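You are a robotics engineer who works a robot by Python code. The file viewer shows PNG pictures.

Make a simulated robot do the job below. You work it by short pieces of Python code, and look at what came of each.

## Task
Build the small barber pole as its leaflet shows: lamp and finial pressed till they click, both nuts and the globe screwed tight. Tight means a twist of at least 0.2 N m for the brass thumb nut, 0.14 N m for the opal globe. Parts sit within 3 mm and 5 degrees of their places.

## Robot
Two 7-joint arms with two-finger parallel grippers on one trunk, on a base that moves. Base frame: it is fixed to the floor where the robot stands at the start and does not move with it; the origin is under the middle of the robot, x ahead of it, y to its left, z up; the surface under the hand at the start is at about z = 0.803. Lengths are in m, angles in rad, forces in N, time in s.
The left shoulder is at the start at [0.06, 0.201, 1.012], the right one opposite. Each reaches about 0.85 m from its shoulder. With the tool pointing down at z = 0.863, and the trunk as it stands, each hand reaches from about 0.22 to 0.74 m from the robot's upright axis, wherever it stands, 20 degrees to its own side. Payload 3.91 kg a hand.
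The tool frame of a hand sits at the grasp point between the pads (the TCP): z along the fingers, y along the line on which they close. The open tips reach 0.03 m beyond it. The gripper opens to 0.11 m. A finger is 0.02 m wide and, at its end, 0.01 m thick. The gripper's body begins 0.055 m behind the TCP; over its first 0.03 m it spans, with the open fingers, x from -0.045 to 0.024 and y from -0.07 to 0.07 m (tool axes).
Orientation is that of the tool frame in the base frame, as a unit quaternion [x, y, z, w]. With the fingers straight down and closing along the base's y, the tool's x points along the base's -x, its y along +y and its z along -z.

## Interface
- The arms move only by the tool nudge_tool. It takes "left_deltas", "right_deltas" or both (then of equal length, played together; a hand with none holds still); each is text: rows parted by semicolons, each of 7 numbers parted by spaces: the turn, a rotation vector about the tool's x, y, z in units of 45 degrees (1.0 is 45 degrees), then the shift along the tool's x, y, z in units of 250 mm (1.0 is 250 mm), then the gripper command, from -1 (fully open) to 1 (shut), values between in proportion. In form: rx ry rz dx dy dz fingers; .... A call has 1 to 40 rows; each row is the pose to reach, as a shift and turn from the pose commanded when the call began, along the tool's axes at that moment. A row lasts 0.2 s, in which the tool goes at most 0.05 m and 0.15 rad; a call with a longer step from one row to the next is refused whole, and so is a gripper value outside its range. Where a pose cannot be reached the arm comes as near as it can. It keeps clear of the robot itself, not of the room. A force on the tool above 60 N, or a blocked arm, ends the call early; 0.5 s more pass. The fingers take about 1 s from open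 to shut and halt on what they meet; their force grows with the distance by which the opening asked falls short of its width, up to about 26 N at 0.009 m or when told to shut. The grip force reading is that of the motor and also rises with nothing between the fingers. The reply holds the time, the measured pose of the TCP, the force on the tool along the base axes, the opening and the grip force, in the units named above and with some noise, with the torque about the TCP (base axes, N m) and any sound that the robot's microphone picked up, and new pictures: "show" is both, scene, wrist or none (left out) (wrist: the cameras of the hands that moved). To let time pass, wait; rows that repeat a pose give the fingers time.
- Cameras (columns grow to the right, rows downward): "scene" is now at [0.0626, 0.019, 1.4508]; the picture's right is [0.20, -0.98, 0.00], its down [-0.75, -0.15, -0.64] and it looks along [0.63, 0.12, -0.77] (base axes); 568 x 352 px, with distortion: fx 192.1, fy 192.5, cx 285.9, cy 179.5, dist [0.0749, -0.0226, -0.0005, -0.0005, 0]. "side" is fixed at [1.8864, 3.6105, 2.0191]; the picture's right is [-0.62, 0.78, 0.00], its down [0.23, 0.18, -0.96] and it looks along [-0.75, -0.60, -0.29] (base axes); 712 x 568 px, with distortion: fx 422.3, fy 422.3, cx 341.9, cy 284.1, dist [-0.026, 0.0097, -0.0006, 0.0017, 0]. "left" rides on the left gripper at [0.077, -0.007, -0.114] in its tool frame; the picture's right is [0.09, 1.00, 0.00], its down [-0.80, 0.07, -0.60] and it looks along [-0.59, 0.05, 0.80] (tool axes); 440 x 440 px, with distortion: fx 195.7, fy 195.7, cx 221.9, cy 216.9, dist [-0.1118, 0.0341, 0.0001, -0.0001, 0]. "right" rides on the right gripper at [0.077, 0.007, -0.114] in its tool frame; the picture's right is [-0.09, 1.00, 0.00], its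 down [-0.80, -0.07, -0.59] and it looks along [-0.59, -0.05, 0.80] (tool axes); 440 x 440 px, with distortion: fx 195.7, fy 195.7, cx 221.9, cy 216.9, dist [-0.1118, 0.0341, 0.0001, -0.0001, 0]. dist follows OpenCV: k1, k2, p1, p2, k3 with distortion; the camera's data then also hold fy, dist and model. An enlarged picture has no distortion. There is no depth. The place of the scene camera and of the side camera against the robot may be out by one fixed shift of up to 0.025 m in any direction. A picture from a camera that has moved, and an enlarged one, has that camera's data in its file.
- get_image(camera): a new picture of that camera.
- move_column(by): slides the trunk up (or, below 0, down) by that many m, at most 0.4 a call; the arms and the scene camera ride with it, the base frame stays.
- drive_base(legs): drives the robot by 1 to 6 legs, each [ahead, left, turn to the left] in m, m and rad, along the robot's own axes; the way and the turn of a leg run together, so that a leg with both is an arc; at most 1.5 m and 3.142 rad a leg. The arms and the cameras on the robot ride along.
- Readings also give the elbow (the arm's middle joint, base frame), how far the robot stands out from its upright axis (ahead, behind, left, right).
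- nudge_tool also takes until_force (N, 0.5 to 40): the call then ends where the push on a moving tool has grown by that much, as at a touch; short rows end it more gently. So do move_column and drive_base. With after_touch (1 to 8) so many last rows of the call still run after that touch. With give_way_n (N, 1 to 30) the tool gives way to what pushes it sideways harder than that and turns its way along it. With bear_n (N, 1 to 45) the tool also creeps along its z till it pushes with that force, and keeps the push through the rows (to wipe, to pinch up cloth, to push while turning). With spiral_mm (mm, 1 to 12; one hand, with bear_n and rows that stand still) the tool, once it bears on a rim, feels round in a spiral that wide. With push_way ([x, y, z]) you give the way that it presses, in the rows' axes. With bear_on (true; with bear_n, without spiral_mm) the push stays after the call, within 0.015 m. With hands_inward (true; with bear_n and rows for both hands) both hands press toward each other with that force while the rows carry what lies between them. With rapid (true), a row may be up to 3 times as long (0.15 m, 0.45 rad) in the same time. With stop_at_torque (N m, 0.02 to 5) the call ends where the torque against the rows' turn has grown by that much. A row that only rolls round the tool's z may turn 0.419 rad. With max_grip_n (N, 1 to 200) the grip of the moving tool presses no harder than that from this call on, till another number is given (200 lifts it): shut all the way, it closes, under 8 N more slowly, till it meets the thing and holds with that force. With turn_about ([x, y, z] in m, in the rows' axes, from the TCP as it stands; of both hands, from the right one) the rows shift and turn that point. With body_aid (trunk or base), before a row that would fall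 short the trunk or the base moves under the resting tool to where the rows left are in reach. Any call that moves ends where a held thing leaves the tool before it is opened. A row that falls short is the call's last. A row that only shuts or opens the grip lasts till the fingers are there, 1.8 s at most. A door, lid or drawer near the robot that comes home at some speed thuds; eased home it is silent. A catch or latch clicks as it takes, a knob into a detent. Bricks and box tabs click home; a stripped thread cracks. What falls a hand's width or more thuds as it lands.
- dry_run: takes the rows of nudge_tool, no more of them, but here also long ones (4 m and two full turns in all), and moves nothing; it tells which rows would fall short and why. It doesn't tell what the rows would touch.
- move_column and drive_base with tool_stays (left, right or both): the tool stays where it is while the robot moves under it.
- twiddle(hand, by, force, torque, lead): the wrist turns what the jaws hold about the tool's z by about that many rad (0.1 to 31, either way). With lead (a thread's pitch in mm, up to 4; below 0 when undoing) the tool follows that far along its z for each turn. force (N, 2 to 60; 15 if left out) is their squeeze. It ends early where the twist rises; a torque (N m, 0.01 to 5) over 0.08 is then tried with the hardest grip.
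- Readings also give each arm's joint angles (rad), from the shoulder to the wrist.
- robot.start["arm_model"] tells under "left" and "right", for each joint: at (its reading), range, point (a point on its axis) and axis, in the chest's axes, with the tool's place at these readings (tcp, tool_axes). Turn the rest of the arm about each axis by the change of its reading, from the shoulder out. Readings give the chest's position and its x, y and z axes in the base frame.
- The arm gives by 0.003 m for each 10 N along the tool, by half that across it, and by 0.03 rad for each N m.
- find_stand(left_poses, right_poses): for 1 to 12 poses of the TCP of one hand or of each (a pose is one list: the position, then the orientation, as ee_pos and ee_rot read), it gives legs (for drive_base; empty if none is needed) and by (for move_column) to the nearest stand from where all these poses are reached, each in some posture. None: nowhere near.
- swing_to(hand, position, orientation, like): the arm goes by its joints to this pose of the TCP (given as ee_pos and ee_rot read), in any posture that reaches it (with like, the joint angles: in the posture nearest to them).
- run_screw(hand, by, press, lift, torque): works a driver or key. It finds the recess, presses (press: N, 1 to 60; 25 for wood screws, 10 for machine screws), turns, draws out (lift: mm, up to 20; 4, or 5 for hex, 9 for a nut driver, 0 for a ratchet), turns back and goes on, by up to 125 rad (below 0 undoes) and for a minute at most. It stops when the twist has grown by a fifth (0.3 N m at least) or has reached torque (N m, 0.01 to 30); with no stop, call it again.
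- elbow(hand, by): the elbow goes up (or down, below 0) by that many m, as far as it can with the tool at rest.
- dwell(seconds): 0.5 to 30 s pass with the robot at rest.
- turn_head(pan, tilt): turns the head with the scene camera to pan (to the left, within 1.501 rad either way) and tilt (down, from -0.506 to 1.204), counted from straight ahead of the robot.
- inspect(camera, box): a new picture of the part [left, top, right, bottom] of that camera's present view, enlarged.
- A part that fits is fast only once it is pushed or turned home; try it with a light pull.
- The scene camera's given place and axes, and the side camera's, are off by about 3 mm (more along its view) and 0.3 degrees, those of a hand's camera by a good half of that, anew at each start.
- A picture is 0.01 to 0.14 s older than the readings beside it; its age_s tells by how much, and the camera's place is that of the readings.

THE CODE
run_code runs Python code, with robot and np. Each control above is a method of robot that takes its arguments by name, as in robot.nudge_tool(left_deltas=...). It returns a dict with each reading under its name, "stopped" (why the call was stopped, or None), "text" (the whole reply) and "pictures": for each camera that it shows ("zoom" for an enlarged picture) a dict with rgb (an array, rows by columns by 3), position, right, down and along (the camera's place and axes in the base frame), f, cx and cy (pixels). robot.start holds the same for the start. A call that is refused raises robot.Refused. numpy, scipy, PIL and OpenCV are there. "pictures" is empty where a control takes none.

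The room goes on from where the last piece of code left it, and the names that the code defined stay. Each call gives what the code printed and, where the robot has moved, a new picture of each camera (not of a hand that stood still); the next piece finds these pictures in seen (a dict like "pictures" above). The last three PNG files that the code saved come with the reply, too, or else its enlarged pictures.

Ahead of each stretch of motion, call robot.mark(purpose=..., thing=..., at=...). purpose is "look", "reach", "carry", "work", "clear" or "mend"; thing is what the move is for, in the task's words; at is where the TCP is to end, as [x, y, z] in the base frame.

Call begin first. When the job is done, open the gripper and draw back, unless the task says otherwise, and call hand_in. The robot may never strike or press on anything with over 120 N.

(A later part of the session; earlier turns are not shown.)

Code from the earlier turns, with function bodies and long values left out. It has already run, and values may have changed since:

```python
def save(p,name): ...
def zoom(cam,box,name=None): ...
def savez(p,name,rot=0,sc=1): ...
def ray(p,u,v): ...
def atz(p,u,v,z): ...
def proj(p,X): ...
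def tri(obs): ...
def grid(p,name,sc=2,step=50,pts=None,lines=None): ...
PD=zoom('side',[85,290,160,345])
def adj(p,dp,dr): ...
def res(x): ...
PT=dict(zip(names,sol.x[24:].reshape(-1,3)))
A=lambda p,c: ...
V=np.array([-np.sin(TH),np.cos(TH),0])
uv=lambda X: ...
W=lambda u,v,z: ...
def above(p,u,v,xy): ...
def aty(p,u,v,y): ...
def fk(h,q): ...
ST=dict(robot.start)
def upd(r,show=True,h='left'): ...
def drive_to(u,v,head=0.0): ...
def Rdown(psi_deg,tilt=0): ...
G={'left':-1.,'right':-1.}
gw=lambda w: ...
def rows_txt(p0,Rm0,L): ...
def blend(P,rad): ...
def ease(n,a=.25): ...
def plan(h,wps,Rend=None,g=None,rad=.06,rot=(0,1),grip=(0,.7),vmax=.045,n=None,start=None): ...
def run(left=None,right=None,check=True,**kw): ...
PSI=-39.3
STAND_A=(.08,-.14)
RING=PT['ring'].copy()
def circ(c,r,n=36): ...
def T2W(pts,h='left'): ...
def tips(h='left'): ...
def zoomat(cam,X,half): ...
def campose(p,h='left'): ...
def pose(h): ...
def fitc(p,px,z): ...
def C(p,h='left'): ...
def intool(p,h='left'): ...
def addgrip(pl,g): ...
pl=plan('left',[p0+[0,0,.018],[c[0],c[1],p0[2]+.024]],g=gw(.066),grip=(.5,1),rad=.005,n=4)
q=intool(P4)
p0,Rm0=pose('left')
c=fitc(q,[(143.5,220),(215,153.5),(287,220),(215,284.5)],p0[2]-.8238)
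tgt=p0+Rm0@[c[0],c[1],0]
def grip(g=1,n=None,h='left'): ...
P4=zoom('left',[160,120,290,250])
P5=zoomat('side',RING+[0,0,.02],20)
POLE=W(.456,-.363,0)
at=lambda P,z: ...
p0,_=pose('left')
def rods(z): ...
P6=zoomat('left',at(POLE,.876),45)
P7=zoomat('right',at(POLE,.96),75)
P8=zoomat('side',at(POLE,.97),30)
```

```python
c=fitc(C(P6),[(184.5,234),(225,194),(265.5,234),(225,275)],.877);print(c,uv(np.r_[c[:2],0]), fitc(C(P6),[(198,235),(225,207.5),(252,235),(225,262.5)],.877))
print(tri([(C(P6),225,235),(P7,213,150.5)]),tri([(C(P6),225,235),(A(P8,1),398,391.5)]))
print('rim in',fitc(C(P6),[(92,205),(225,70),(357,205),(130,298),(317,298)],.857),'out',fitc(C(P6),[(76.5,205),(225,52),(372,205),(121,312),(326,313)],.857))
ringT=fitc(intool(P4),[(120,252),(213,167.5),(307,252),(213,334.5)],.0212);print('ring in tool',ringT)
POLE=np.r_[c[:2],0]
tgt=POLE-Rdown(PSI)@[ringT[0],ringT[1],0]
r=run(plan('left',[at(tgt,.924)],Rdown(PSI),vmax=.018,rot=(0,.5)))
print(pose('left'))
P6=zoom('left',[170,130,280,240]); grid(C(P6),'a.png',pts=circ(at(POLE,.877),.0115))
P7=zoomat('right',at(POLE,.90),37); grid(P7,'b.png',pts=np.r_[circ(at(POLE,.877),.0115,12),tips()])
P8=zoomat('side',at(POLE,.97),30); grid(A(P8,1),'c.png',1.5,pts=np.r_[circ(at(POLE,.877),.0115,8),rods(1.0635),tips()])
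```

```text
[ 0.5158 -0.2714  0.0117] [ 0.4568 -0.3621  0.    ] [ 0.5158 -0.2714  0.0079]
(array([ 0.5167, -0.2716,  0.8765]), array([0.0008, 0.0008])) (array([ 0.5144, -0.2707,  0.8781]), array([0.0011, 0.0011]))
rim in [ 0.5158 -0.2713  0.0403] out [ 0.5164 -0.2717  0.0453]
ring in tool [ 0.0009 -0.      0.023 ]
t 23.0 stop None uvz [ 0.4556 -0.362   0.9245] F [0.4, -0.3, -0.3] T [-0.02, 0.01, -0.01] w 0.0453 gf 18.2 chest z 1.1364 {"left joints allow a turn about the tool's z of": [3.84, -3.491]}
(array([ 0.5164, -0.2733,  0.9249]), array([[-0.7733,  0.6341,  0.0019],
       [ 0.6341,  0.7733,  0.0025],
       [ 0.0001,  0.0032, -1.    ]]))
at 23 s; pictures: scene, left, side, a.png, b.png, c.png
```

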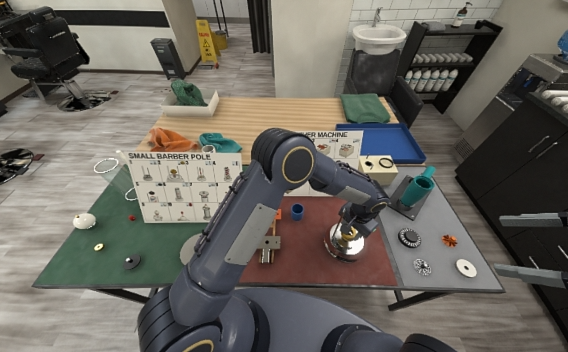

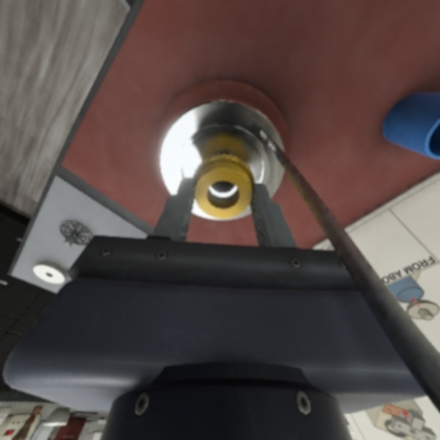

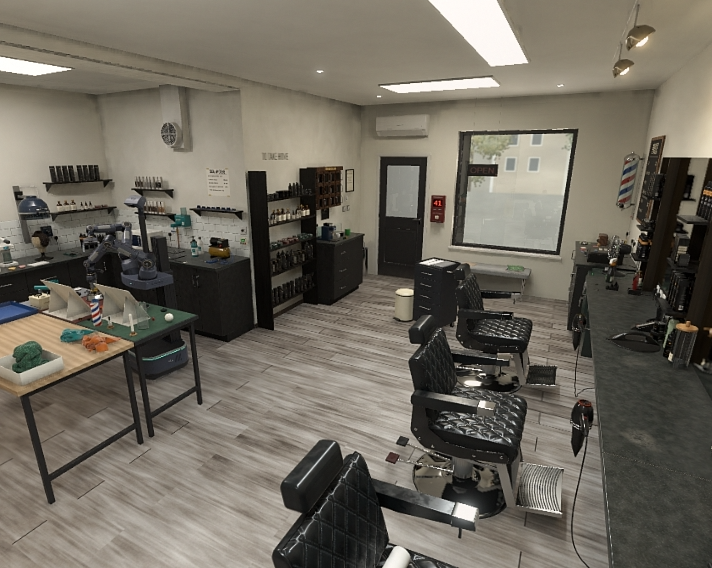

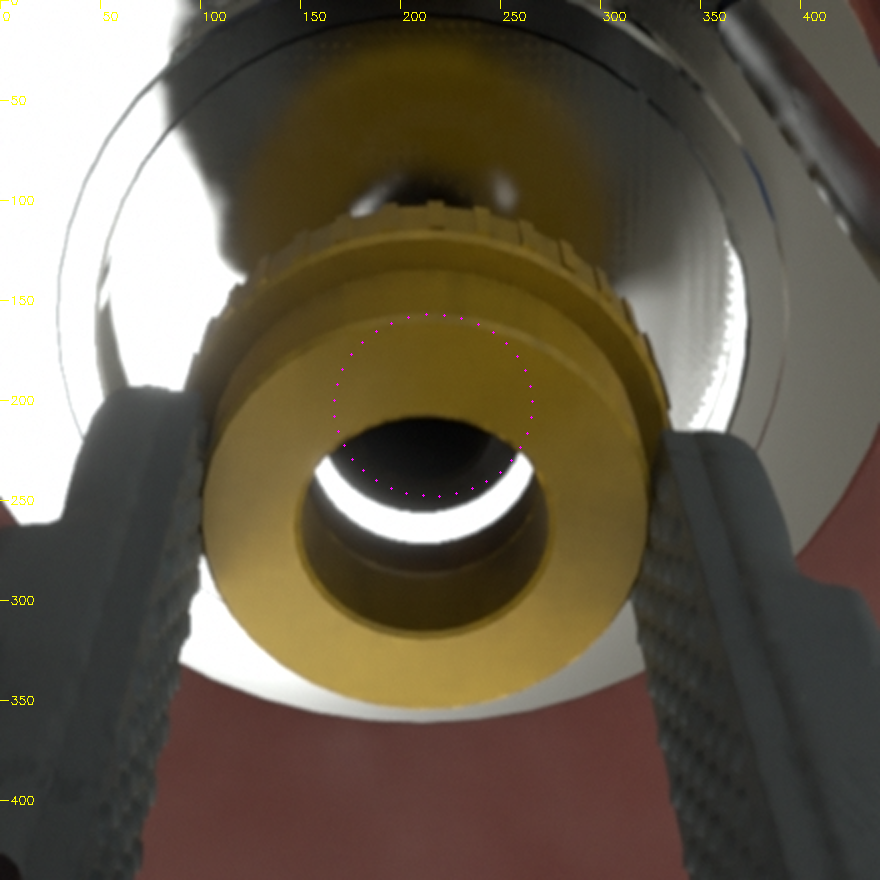

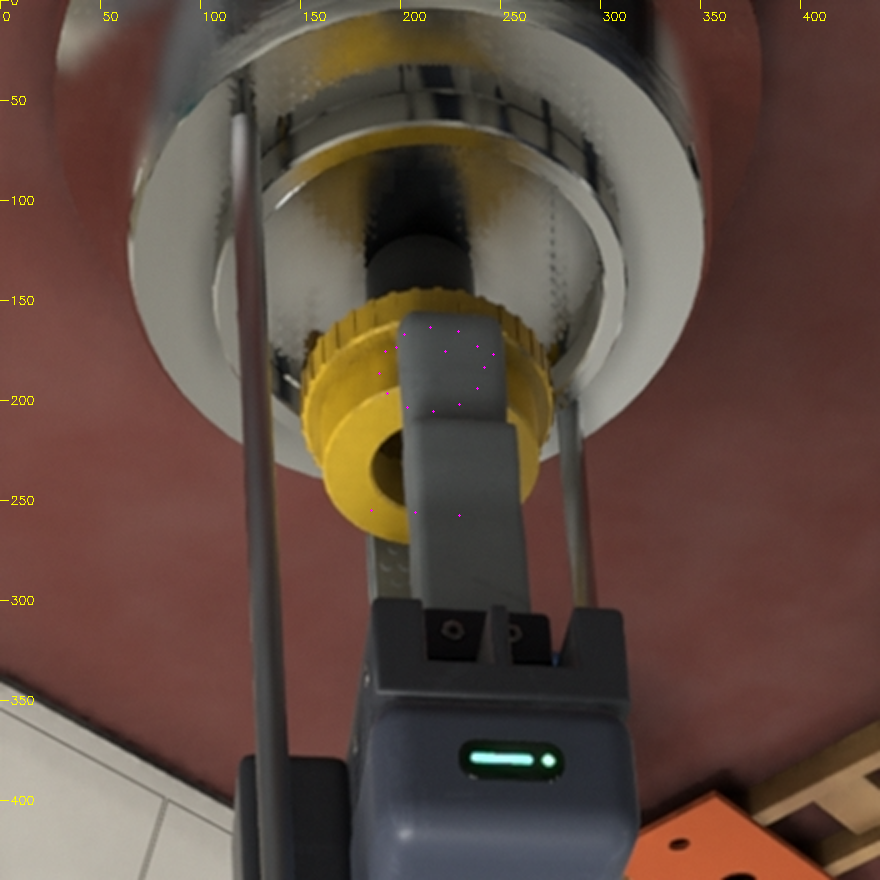

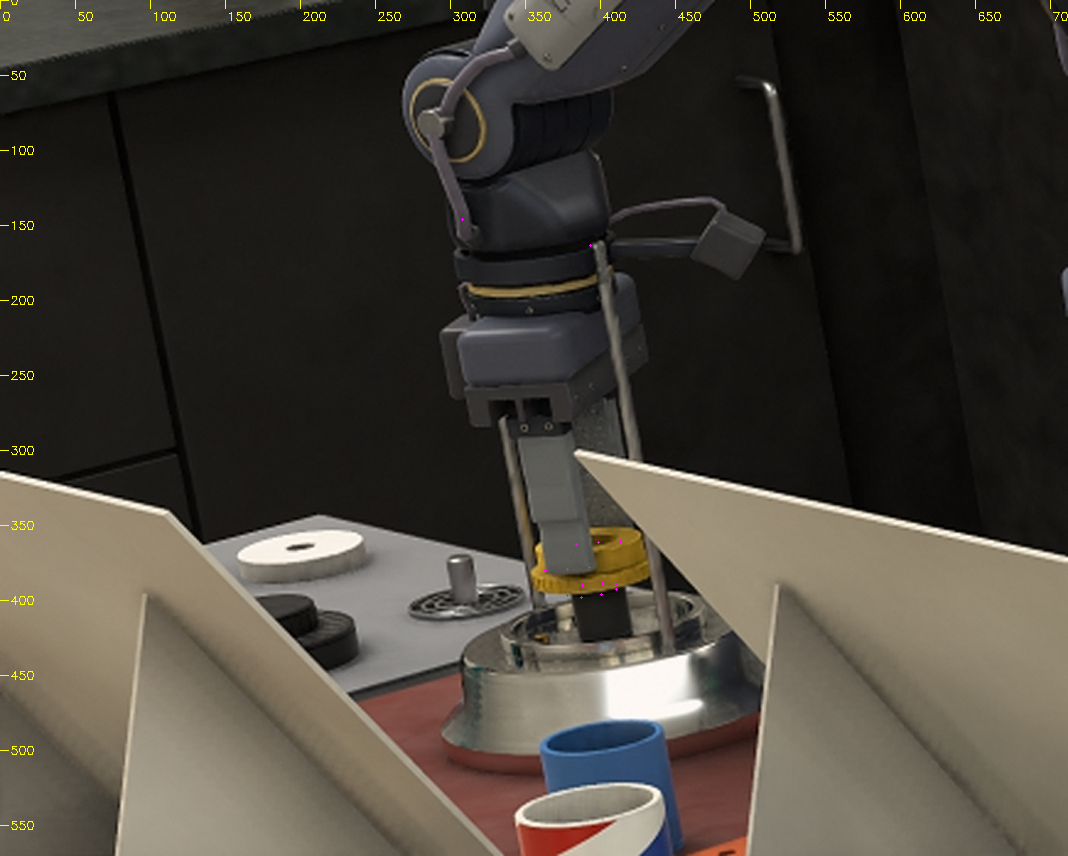

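```python
p0,Rm0=pose('left');q=intool(P6)
for dz in(.045,.048,.051):
    print(dz,'post',fitc(q,[(165,226),(213,255.5),(259,226),(185,247),(240,247.5)],dz),'rim',fitc(q,[(48,160),(212,8),(373,160),(85,65),(335,62)],dz+.02))
print('ring',fitc(q,[(101,258),(213,157),(323,258),(213,353.5)],.0212))
def lat(p,a,b,X):
    # signed sideways offset of a vertical cylinder's axis (silhouette pixels a,b) from point X, radius, and the sideways direction
    o=ray(p,*a)[0];d0=(np.array(X)-o)[:2];D=np.linalg.norm(d0);d0/=D;n=np.array([-d0[1],d0[0]])
    an=[np.arctan2(ray(p,*k)[1][:2]@n,ray(p,*k)[1][:2]@d0) for k in(a,b)]
    return round(D*np.mean(an),5),round(D*np.sin(abs(an[0]-an[1])/2),5),n
print('ring',lat(P7,(150.5,205),(277,200),POLE),'post',lat(P7,(182.5,138),(236.3,138),POLE),'rim',lat(P7,(106,148),(313,138),POLE),'top',lat(P7,(63.5,125),(352,110),POLE))
```

```text
0.045 post [0.0013 0.0001 0.0116] rim [-0.0003 -0.0001  0.0406]
0.048 post [-0.0002  0.0002  0.0118] rim [-0.0016 -0.      0.0413]
0.051 post [-0.0017  0.0003  0.012 ] rim [-0.0029  0.0001  0.042 ]
ring [ 0.001  -0.0001  0.0228]
ring (np.float64(-0.00135), np.float64(0.02734), array([-0.8798,  0.4754])) post (np.float64(-0.0014), np.float64(0.01182), array([-0.8798,  0.4754])) rim (np.float64(-0.00163), np.float64(0.04527), array([-0.8798,  0.4754])) top (np.float64(-0.00181), np.float64(0.06312), array([-0.8798,  0.4754]))
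at 23 s; pictures: none, as the robot has not moved
```

```python
def line(d,step=.005,h='left',Rend=None,g=None):
    p0,Rm0=pose(h);d=np.array(d,float);n=int(min(40,max(1,np.ceil(np.linalg.norm(d)/step))))
    return p0,Rm0,[(p0+d*(i+1)/n,Rm0 if Rend is None else Rend,G[h] if g is None else g) for i in range(n)]
r=run(line([0,0,-.042],.003),until_force=3.5)
print(pose('left')[0])
P6=zoom('left',[160,120,290,250]); grid(C(P6),'a.png',pts=circ(at(POLE,.877),.0115))
P7=zoomat('right',at(POLE,.87),37); grid(P7,'b.png')
P8=zoomat('side',at(POLE,.97),30); grid(A(P8,1),'c.png',1.5)
```

```text
t 25.8 stop stopped in row 12 (left hand): the force on the tool changed by as much as was asked; the commanded pose now lies on the row's line, as far along as the tool got uvz [ 0.4552 -0.3625  0.8957] F [-0.5, -0.2, 0.1] T [0.01, 0.03, -0.03] w 0.0453 gf 17.7 chest z 1.1363 {"left joints allow a turn about the tool's z of": [3.84, -3.491], 'stopped in row 12 (left hand)': "the force on the tool changed by as much as was asked; the commanded pose now lies on the row's line, as far along as the tool got"}
[ 0.5156 -0.2721  0.8965]
at 26 s; pictures: scene, left, side, a.png, b.png, c.png
```

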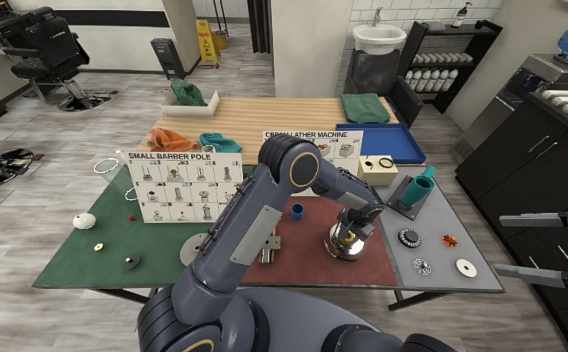

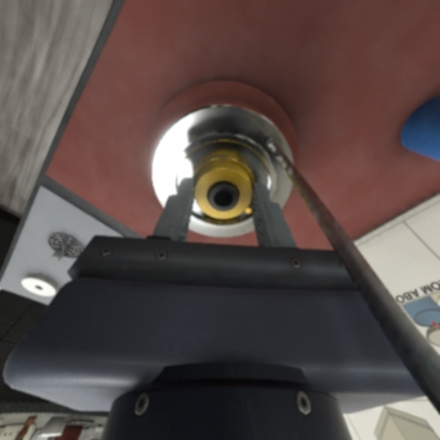

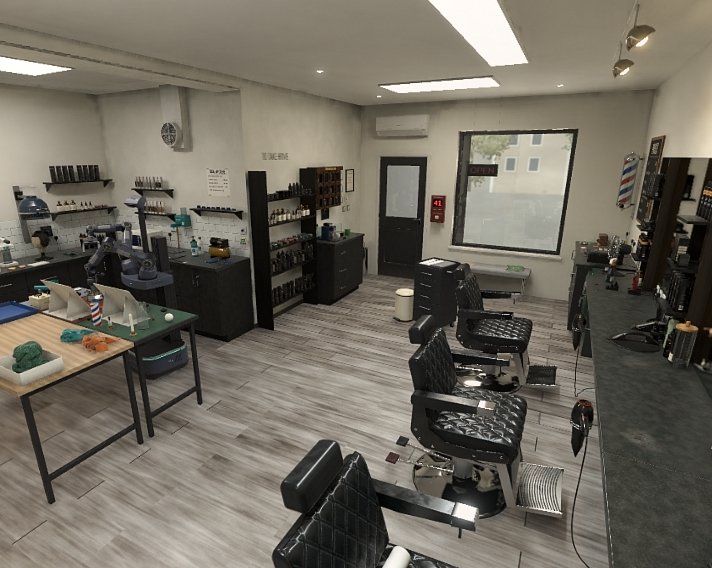

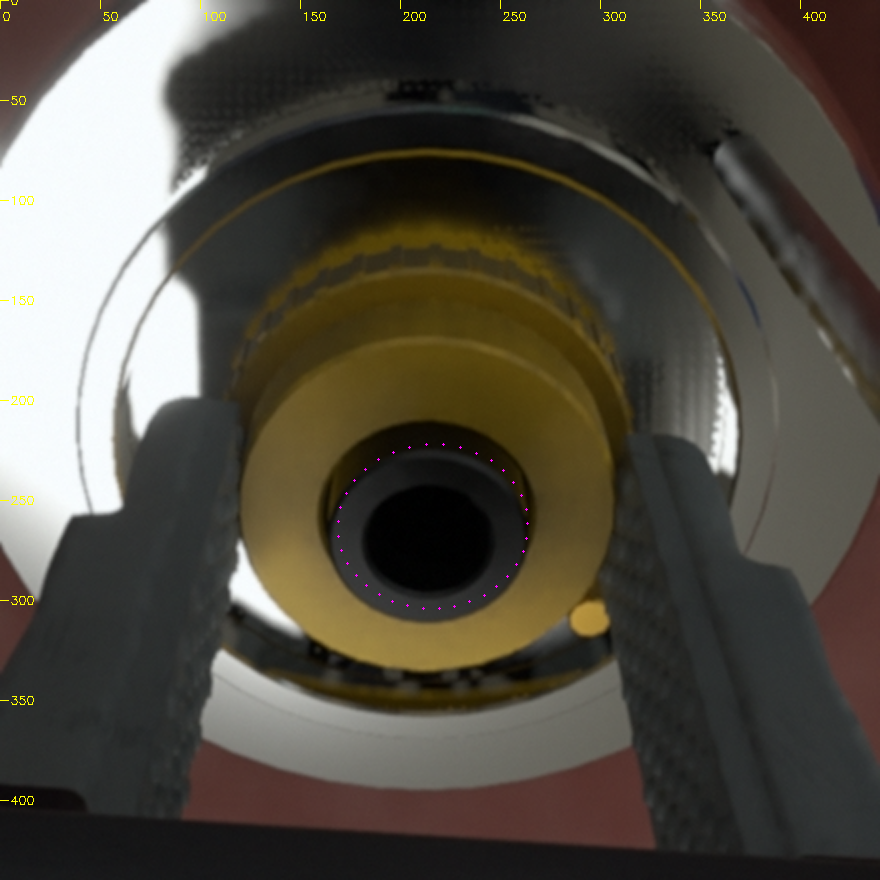

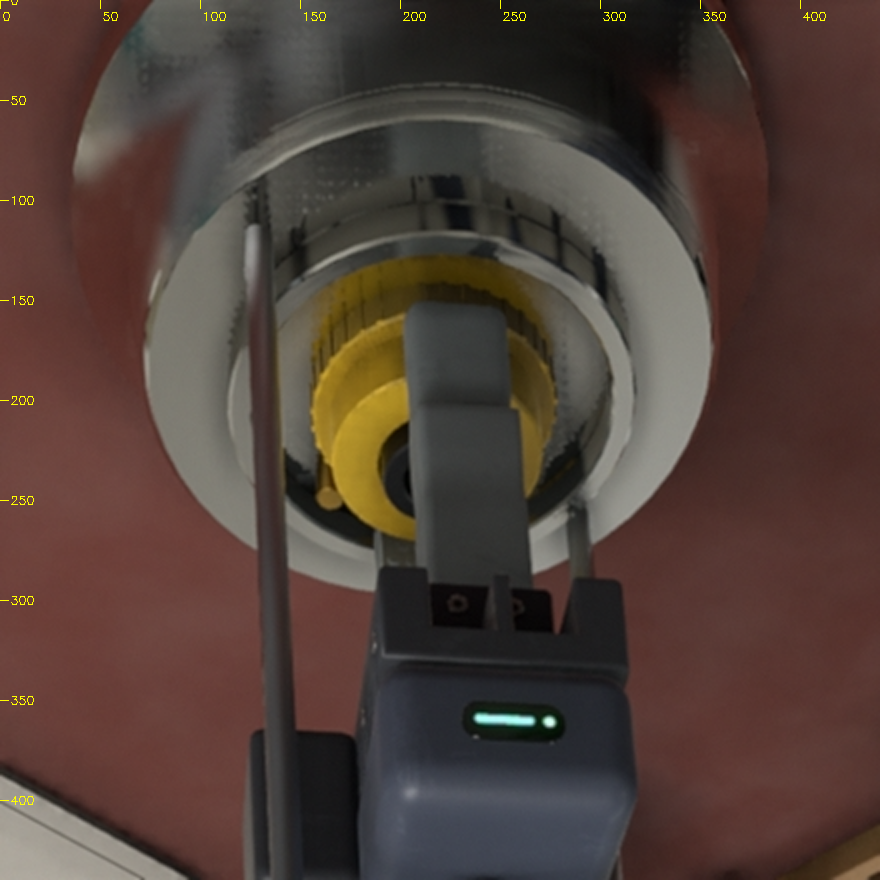

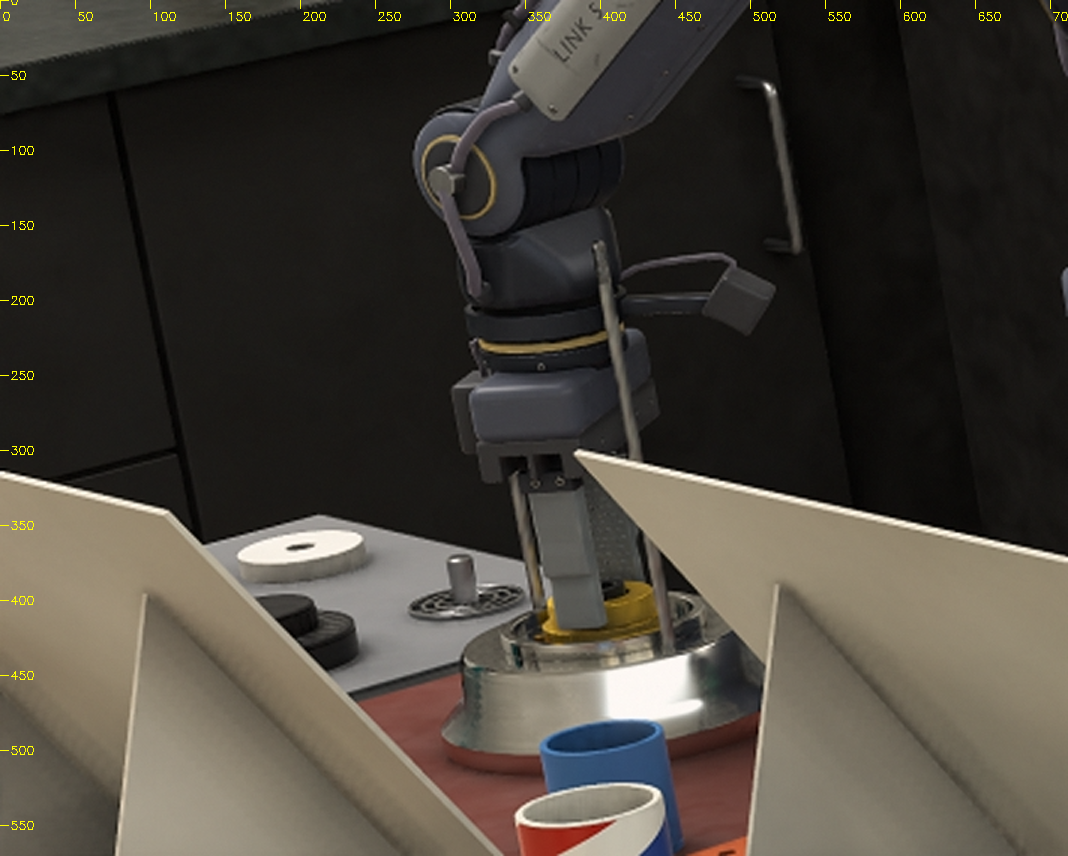

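```python
LAMP=W(.8107,.6258,0); STAND_L=(.20,.21)
robot.mark(purpose='clear',thing='yellow drive ring',at=at(POLE,1.15))
grip(gw(.060))
p0,Rm0=pose('left')
pre=LAMP-W(STAND_L[0]-STAND_A[0],STAND_L[1]-STAND_A[1],0)
r=run(plan('left',[at(p0,1.175),W(.55,-.05,1.175),at(pre,1.15)],Rdown(0),g=gw(.045),rad=[.05,.15],rot=(.36,.9),grip=(.4,.8),vmax=.04))
P7=zoomat('right',at(POLE,.87),37); grid(P7,'b.png')
P8=zoomat('side',at(POLE,.88),20); grid(A(P8,1),'c.png',1.5)
P9=zoomat('scene',at(POLE,.87),47); grid(P9,'a.png')
```

```text
t 26.6 stop None uvz [ 0.455  -0.3626  0.8959] F [-0.4, 0.4, -1.0] T [-0.04, -0.02, 0.03] w 0.0605 gf 0.0 chest z 1.1364 {'left_mean force': [0.05, 0.11, -0.01], 'right_mean force': [-0.06, 0.21, -0.18], "left joints allow a turn about the tool's z of": [3.84, -3.491]}
t 34.0 stop None uvz [0.6926 0.2741 1.1478] F [0.2, -0.2, 0.8] T [-0.04, -0.01, 0.0] w 0.0465 gf 0.1 chest z 1.1363 {"left joints allow a turn about the tool's z of": [2.618, -3.665]}
at 34 s; pictures: scene, left, side, b.png, c.png, a.png
```

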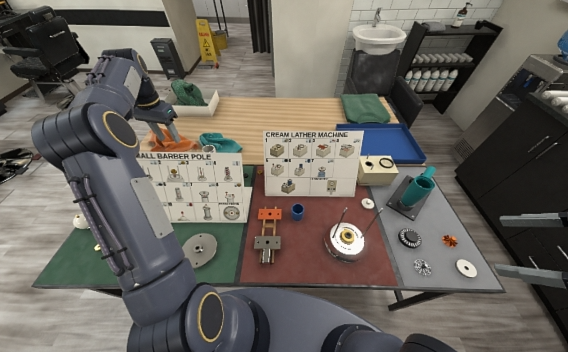

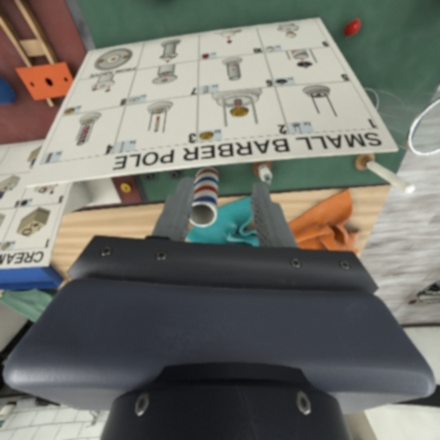

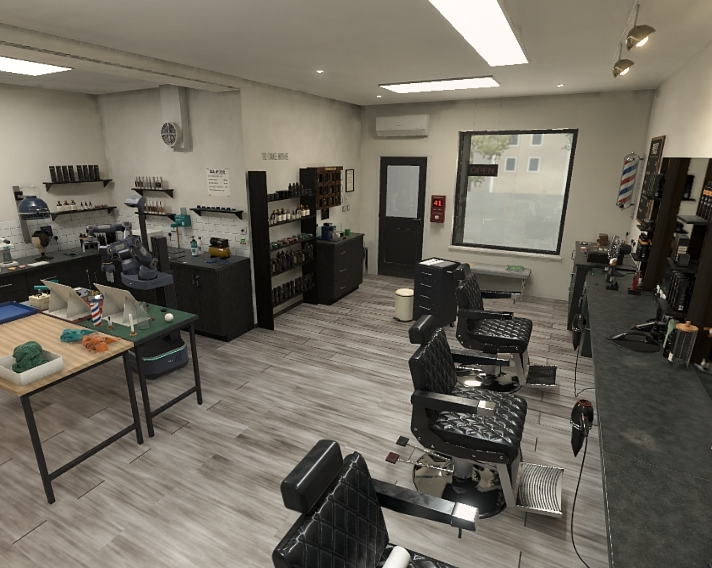

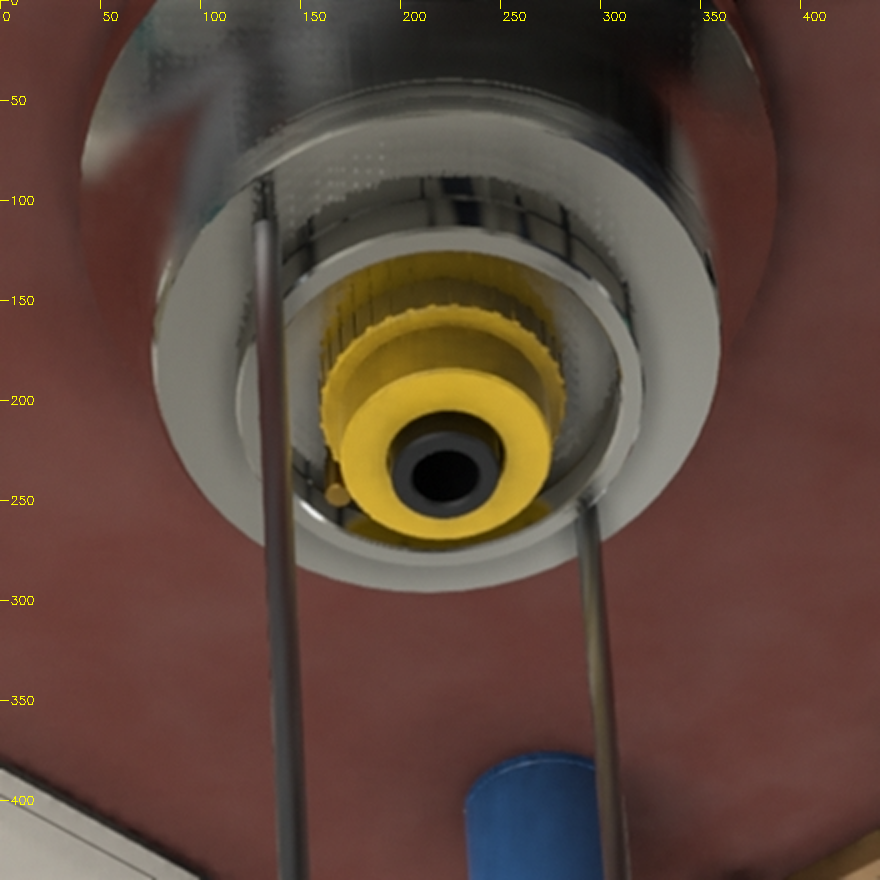

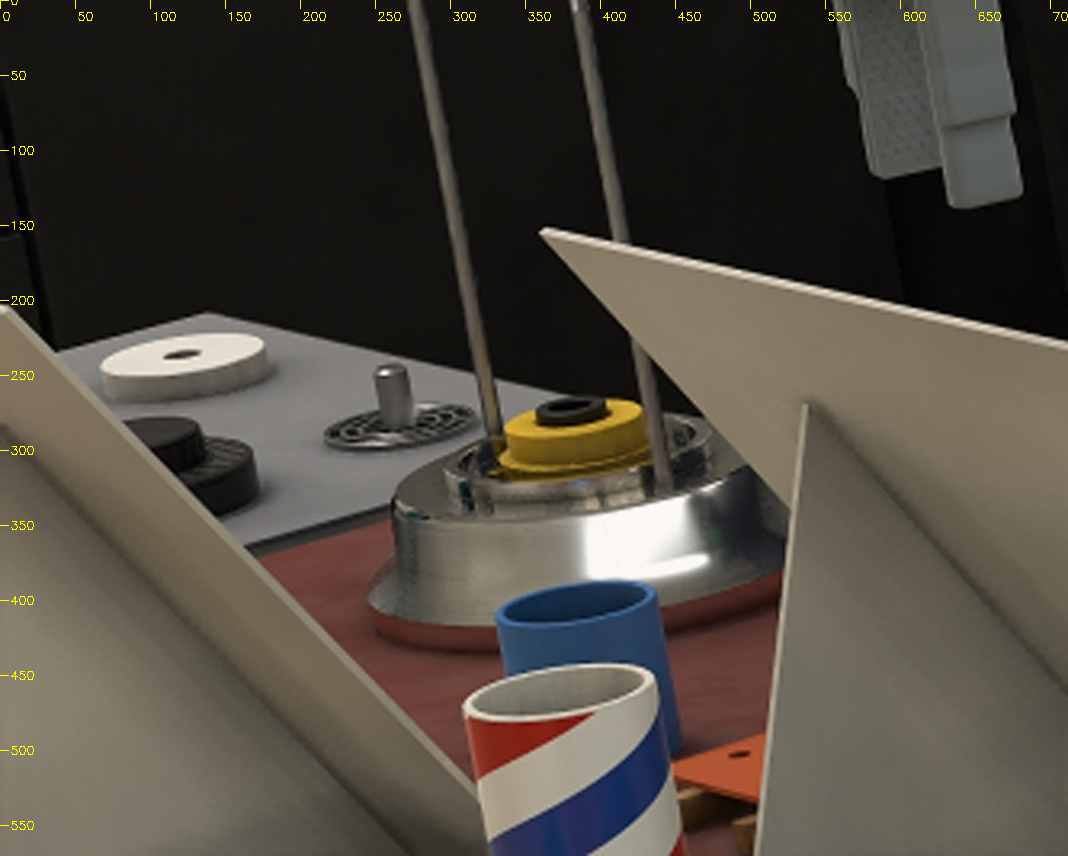

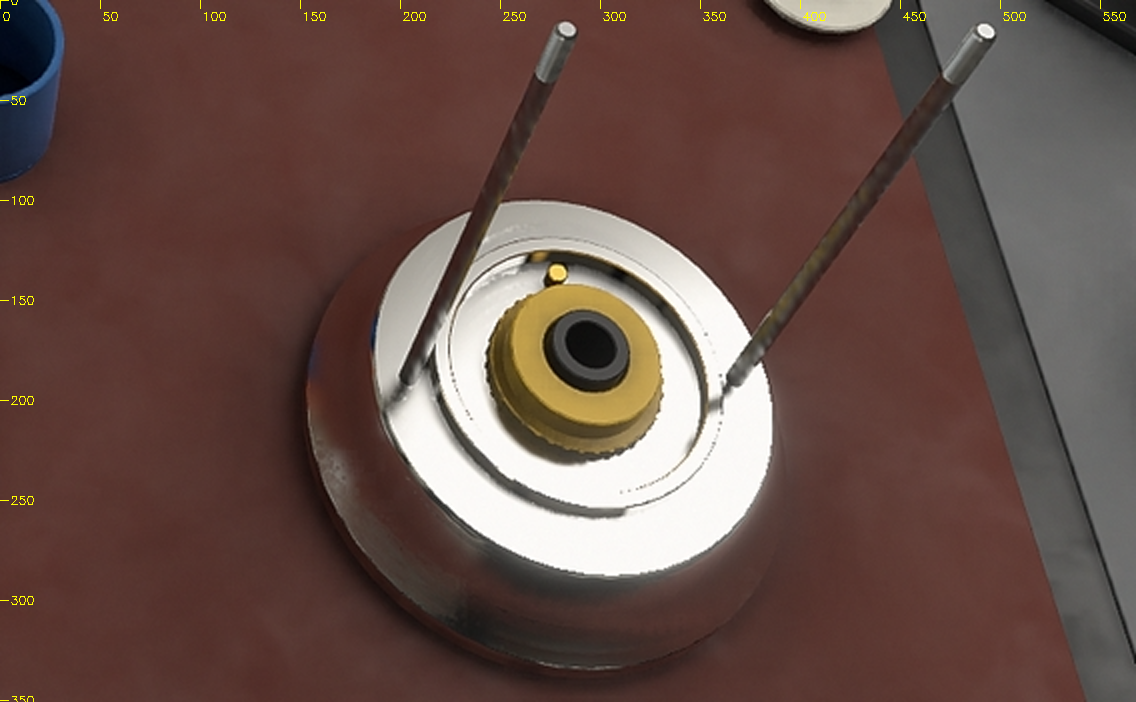

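```python
PRING=P7;PRINGs=P9
savez(zoom('left',[50,85,200,170]),'a.png',180,2.2)
PLa=zoom('left',[340,130,430,220]);grid(C(PLa),'b.png',pts=[at(LAMP,.957),at(LAMP,.826)])
PDa=zoom('left',[110,125,235,250]);grid(C(PDa),'c.png',pts=np.r_[circ(W(.8174,.2296,.9747),.0266),[PT['nut2']]])
```

```text
at 34 s; pictures: a.png, b.png, c.png
```

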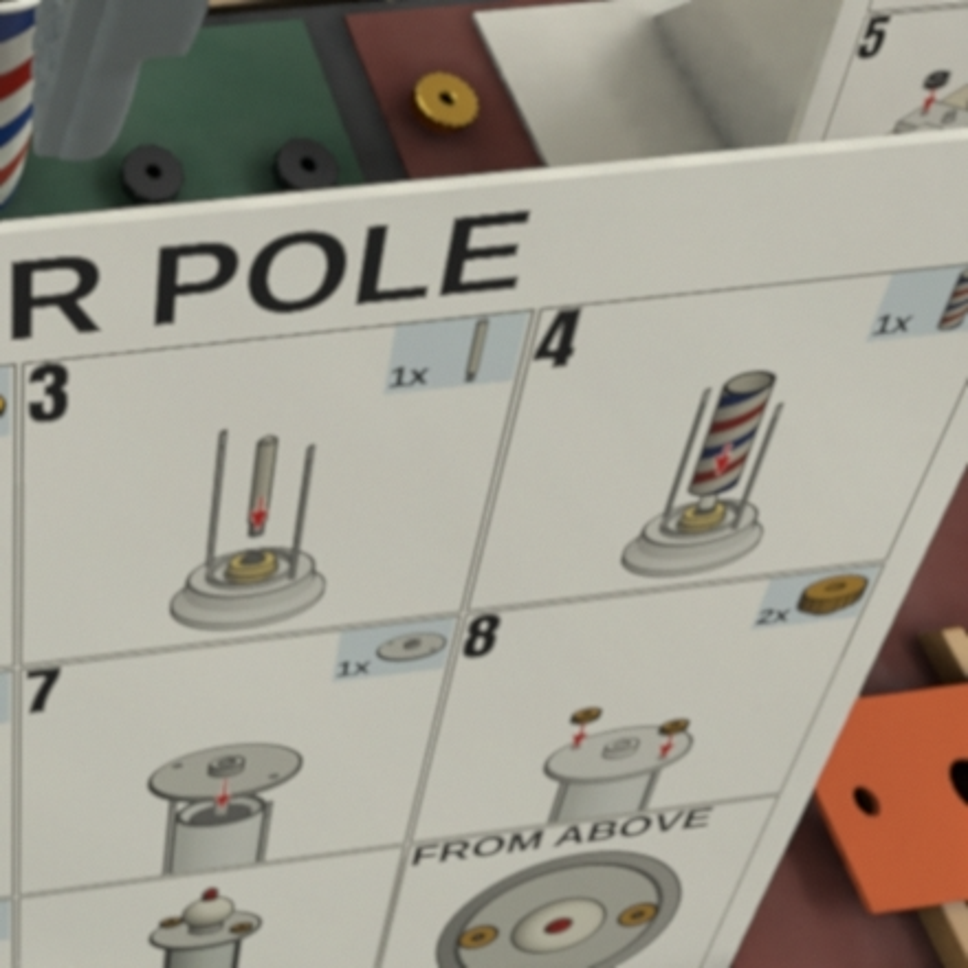

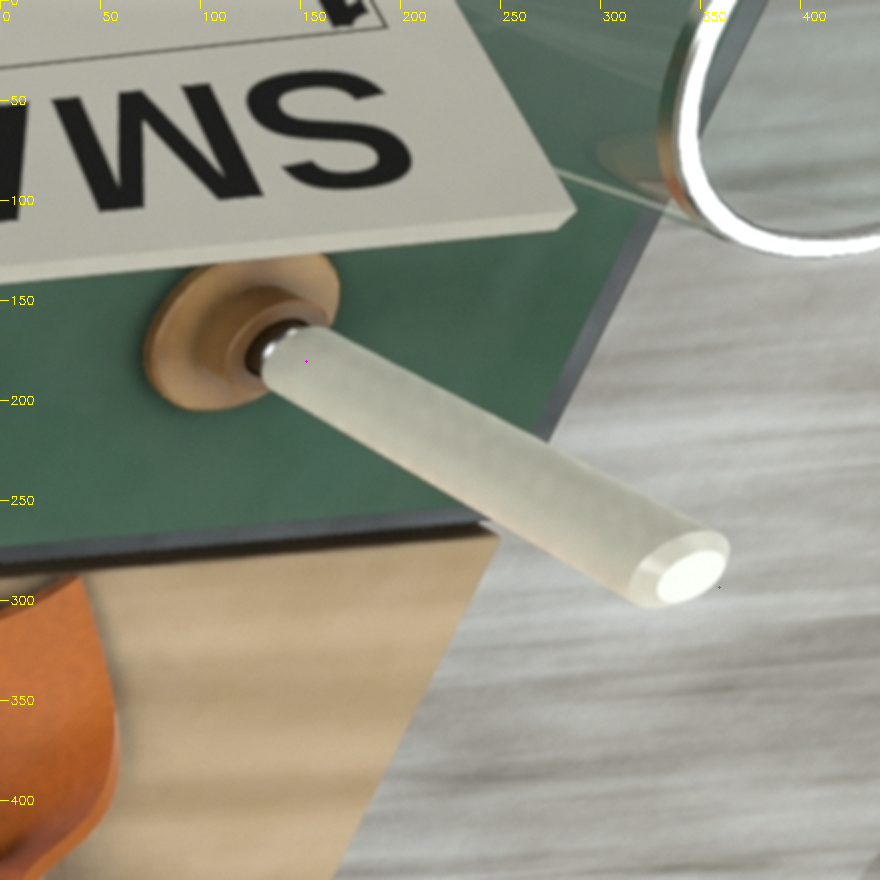

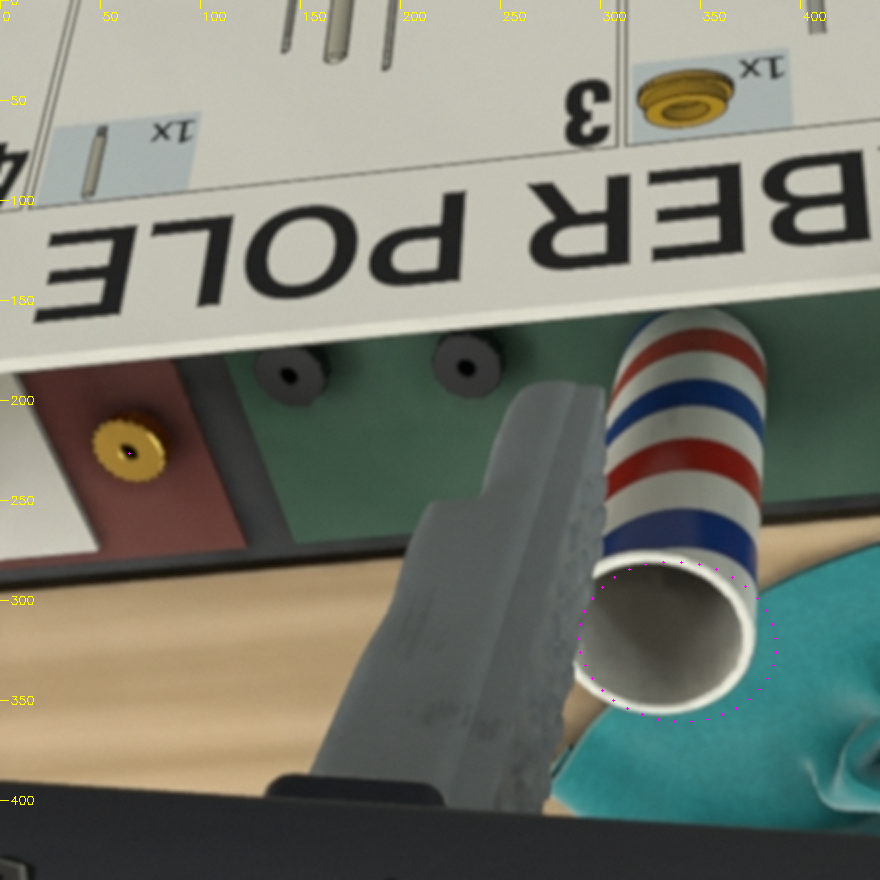

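```python
X,e=tri([(C(PLa),345.5,288),(A(PD,1),429,256.5)]);print('lamp',uv(X),e)
X,e=tri([(C(PDa),330,316),(A(PD,1),87,155)]);print('drum',uv(X),e);DRUM=X
robot.mark(purpose='reach',thing='lamp',at=at(LAMP,.95))
drive_to(*STAND_L)
PLb=zoomat('left',at(LAMP,.9),45);grid(C(PLb),'a.png',pts=[at(LAMP,.957),at(LAMP,.826)])
PLc=zoomat('side',at(LAMP,.89),24);grid(A(PLc,1),'b.png',1.5,pts=[at(LAMP,.957),at(LAMP,.826)])
```

```text
lamp [0.8075 0.6204 0.956 ] [0.0008 0.0008]
drum [0.8145 0.2251 0.9729] [0.0004 0.0004]
t 36.8 stop None uvz [0.8143 0.6319 1.1467] F [0.3, 0.1, 0.3] T [0.02, 0.02, 0.01] w 0.0465 gf 0.1 chest z 1.1363 {}
base [0.1566, 0.2521, 0.002] chest uv [0.2023 0.2155 1.1363] [1.0, 0.0, -0.0013]
at 37 s; pictures: scene, right, left, side, a.png, b.png
```

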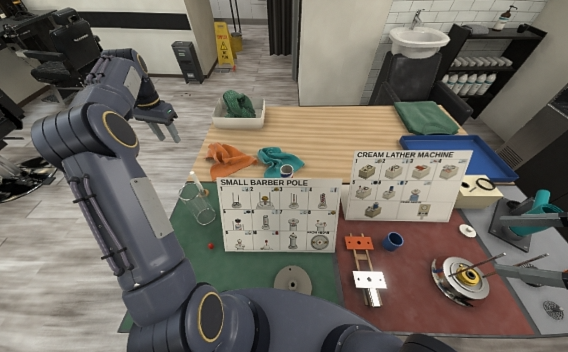

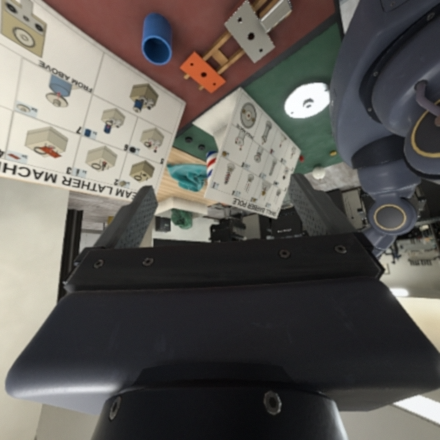

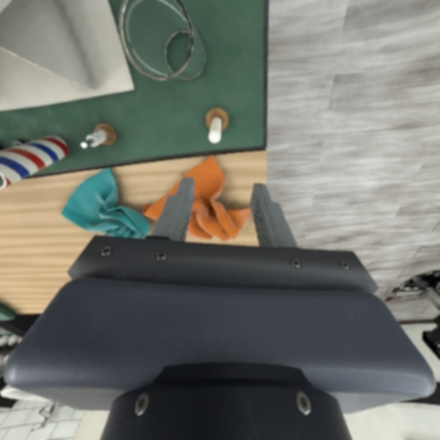

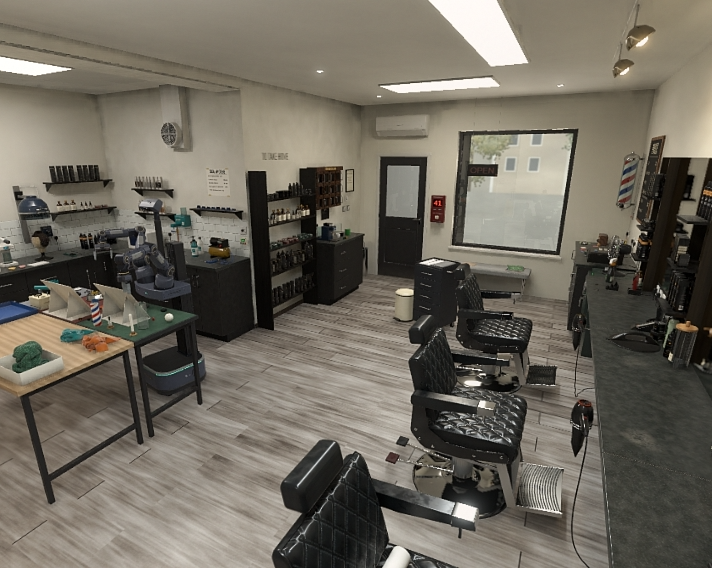

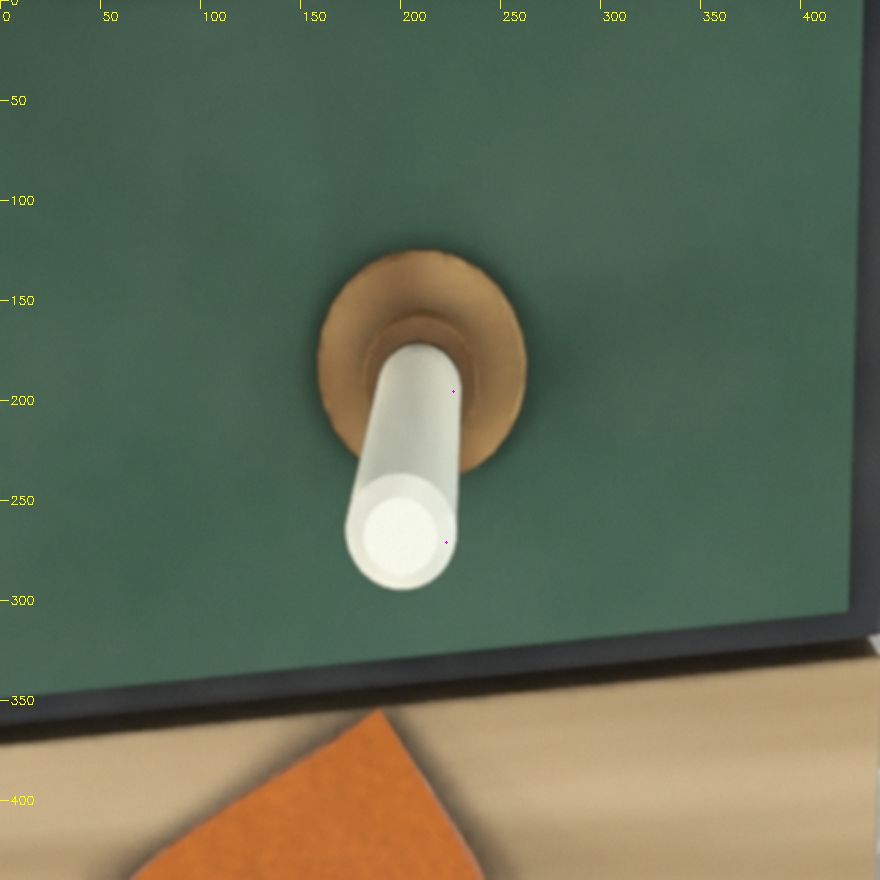

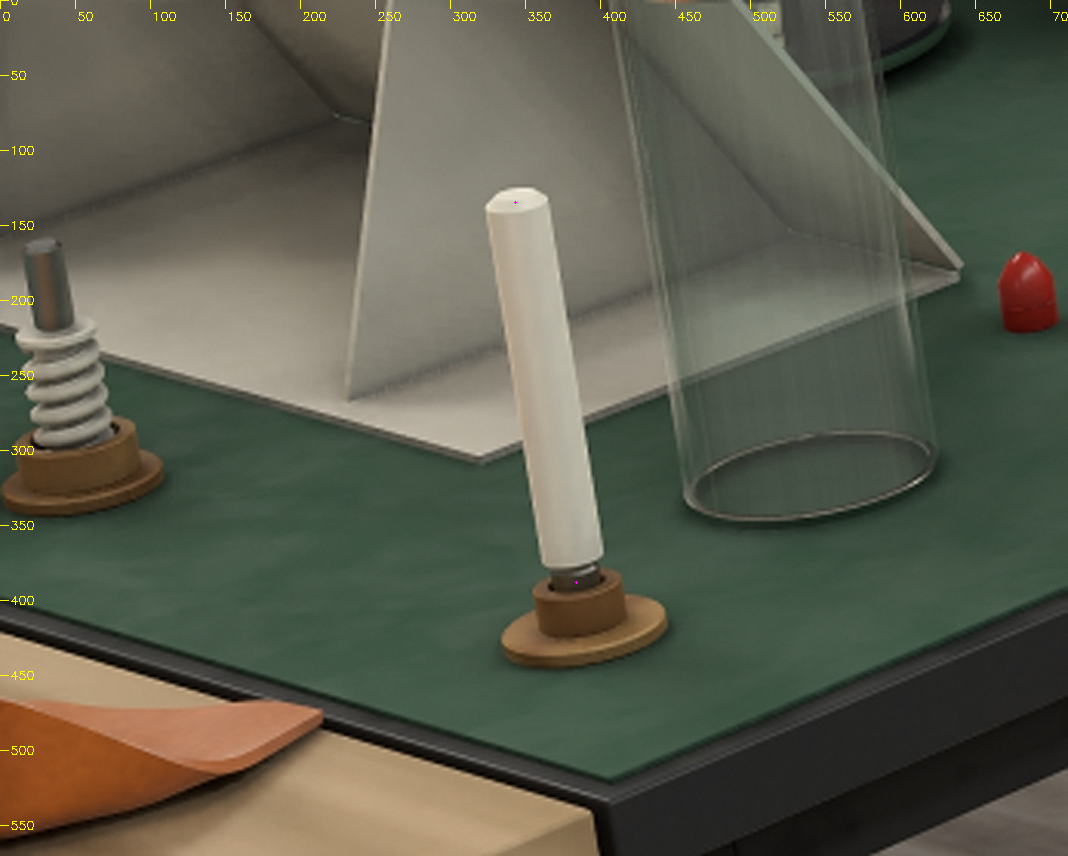

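```python
X,e=tri([(C(PLa),345.5,288),(C(PLb),200,268)]);print('lamp',uv(X),e)
X2,e=tri([(A(PLc,1),344,130),(C(PLb),200,268)]);print('lamp',uv(X2),e, uv(atz(C(PLb),211,182,.811)))
LAMP=atz(C(PLb),200,268,.9565)
r=run(plan('left',[at(LAMP,1.05),at(LAMP,.928)],Rdown(0),g=gw(.04),vmax=.035))
p0,Rm0=pose('left');print(p0,LAMP)
P4=zoom('left',[140,110,310,280]); grid(intool(P4),'a.png',2.2,pts=np.r_[circ([0,0,p0[2]-.9565],.0085,16),circ([0,0,p0[2]-.834],.0085,16),circ([0,0,p0[2]-.811],.024)])
P5=zoomat('side',at(LAMP,.92),24); grid(A(P5,1),'b.png',1.5,pts=tips())
```

```text
lamp [0.8083 0.6188 0.9571] [0.0008 0.0008]
lamp [0.8077 0.6195 0.9572] [0.0016 0.0016] [0.8071 0.619  0.811 ]
t 39.1 stop None uvz [0.8091 0.6198 0.9275] F [-0.6, 0.1, 0.4] T [0.0, -0.01, 0.0] w 0.0405 gf 0.0 chest z 1.1363 {"left joints allow a turn about the tool's z of": [2.793, -4.014]}
[0.6792 0.7583 0.9277] [0.6809 0.7575 0.9565]
at 39 s; pictures: scene, left, side, a.png, b.png
```

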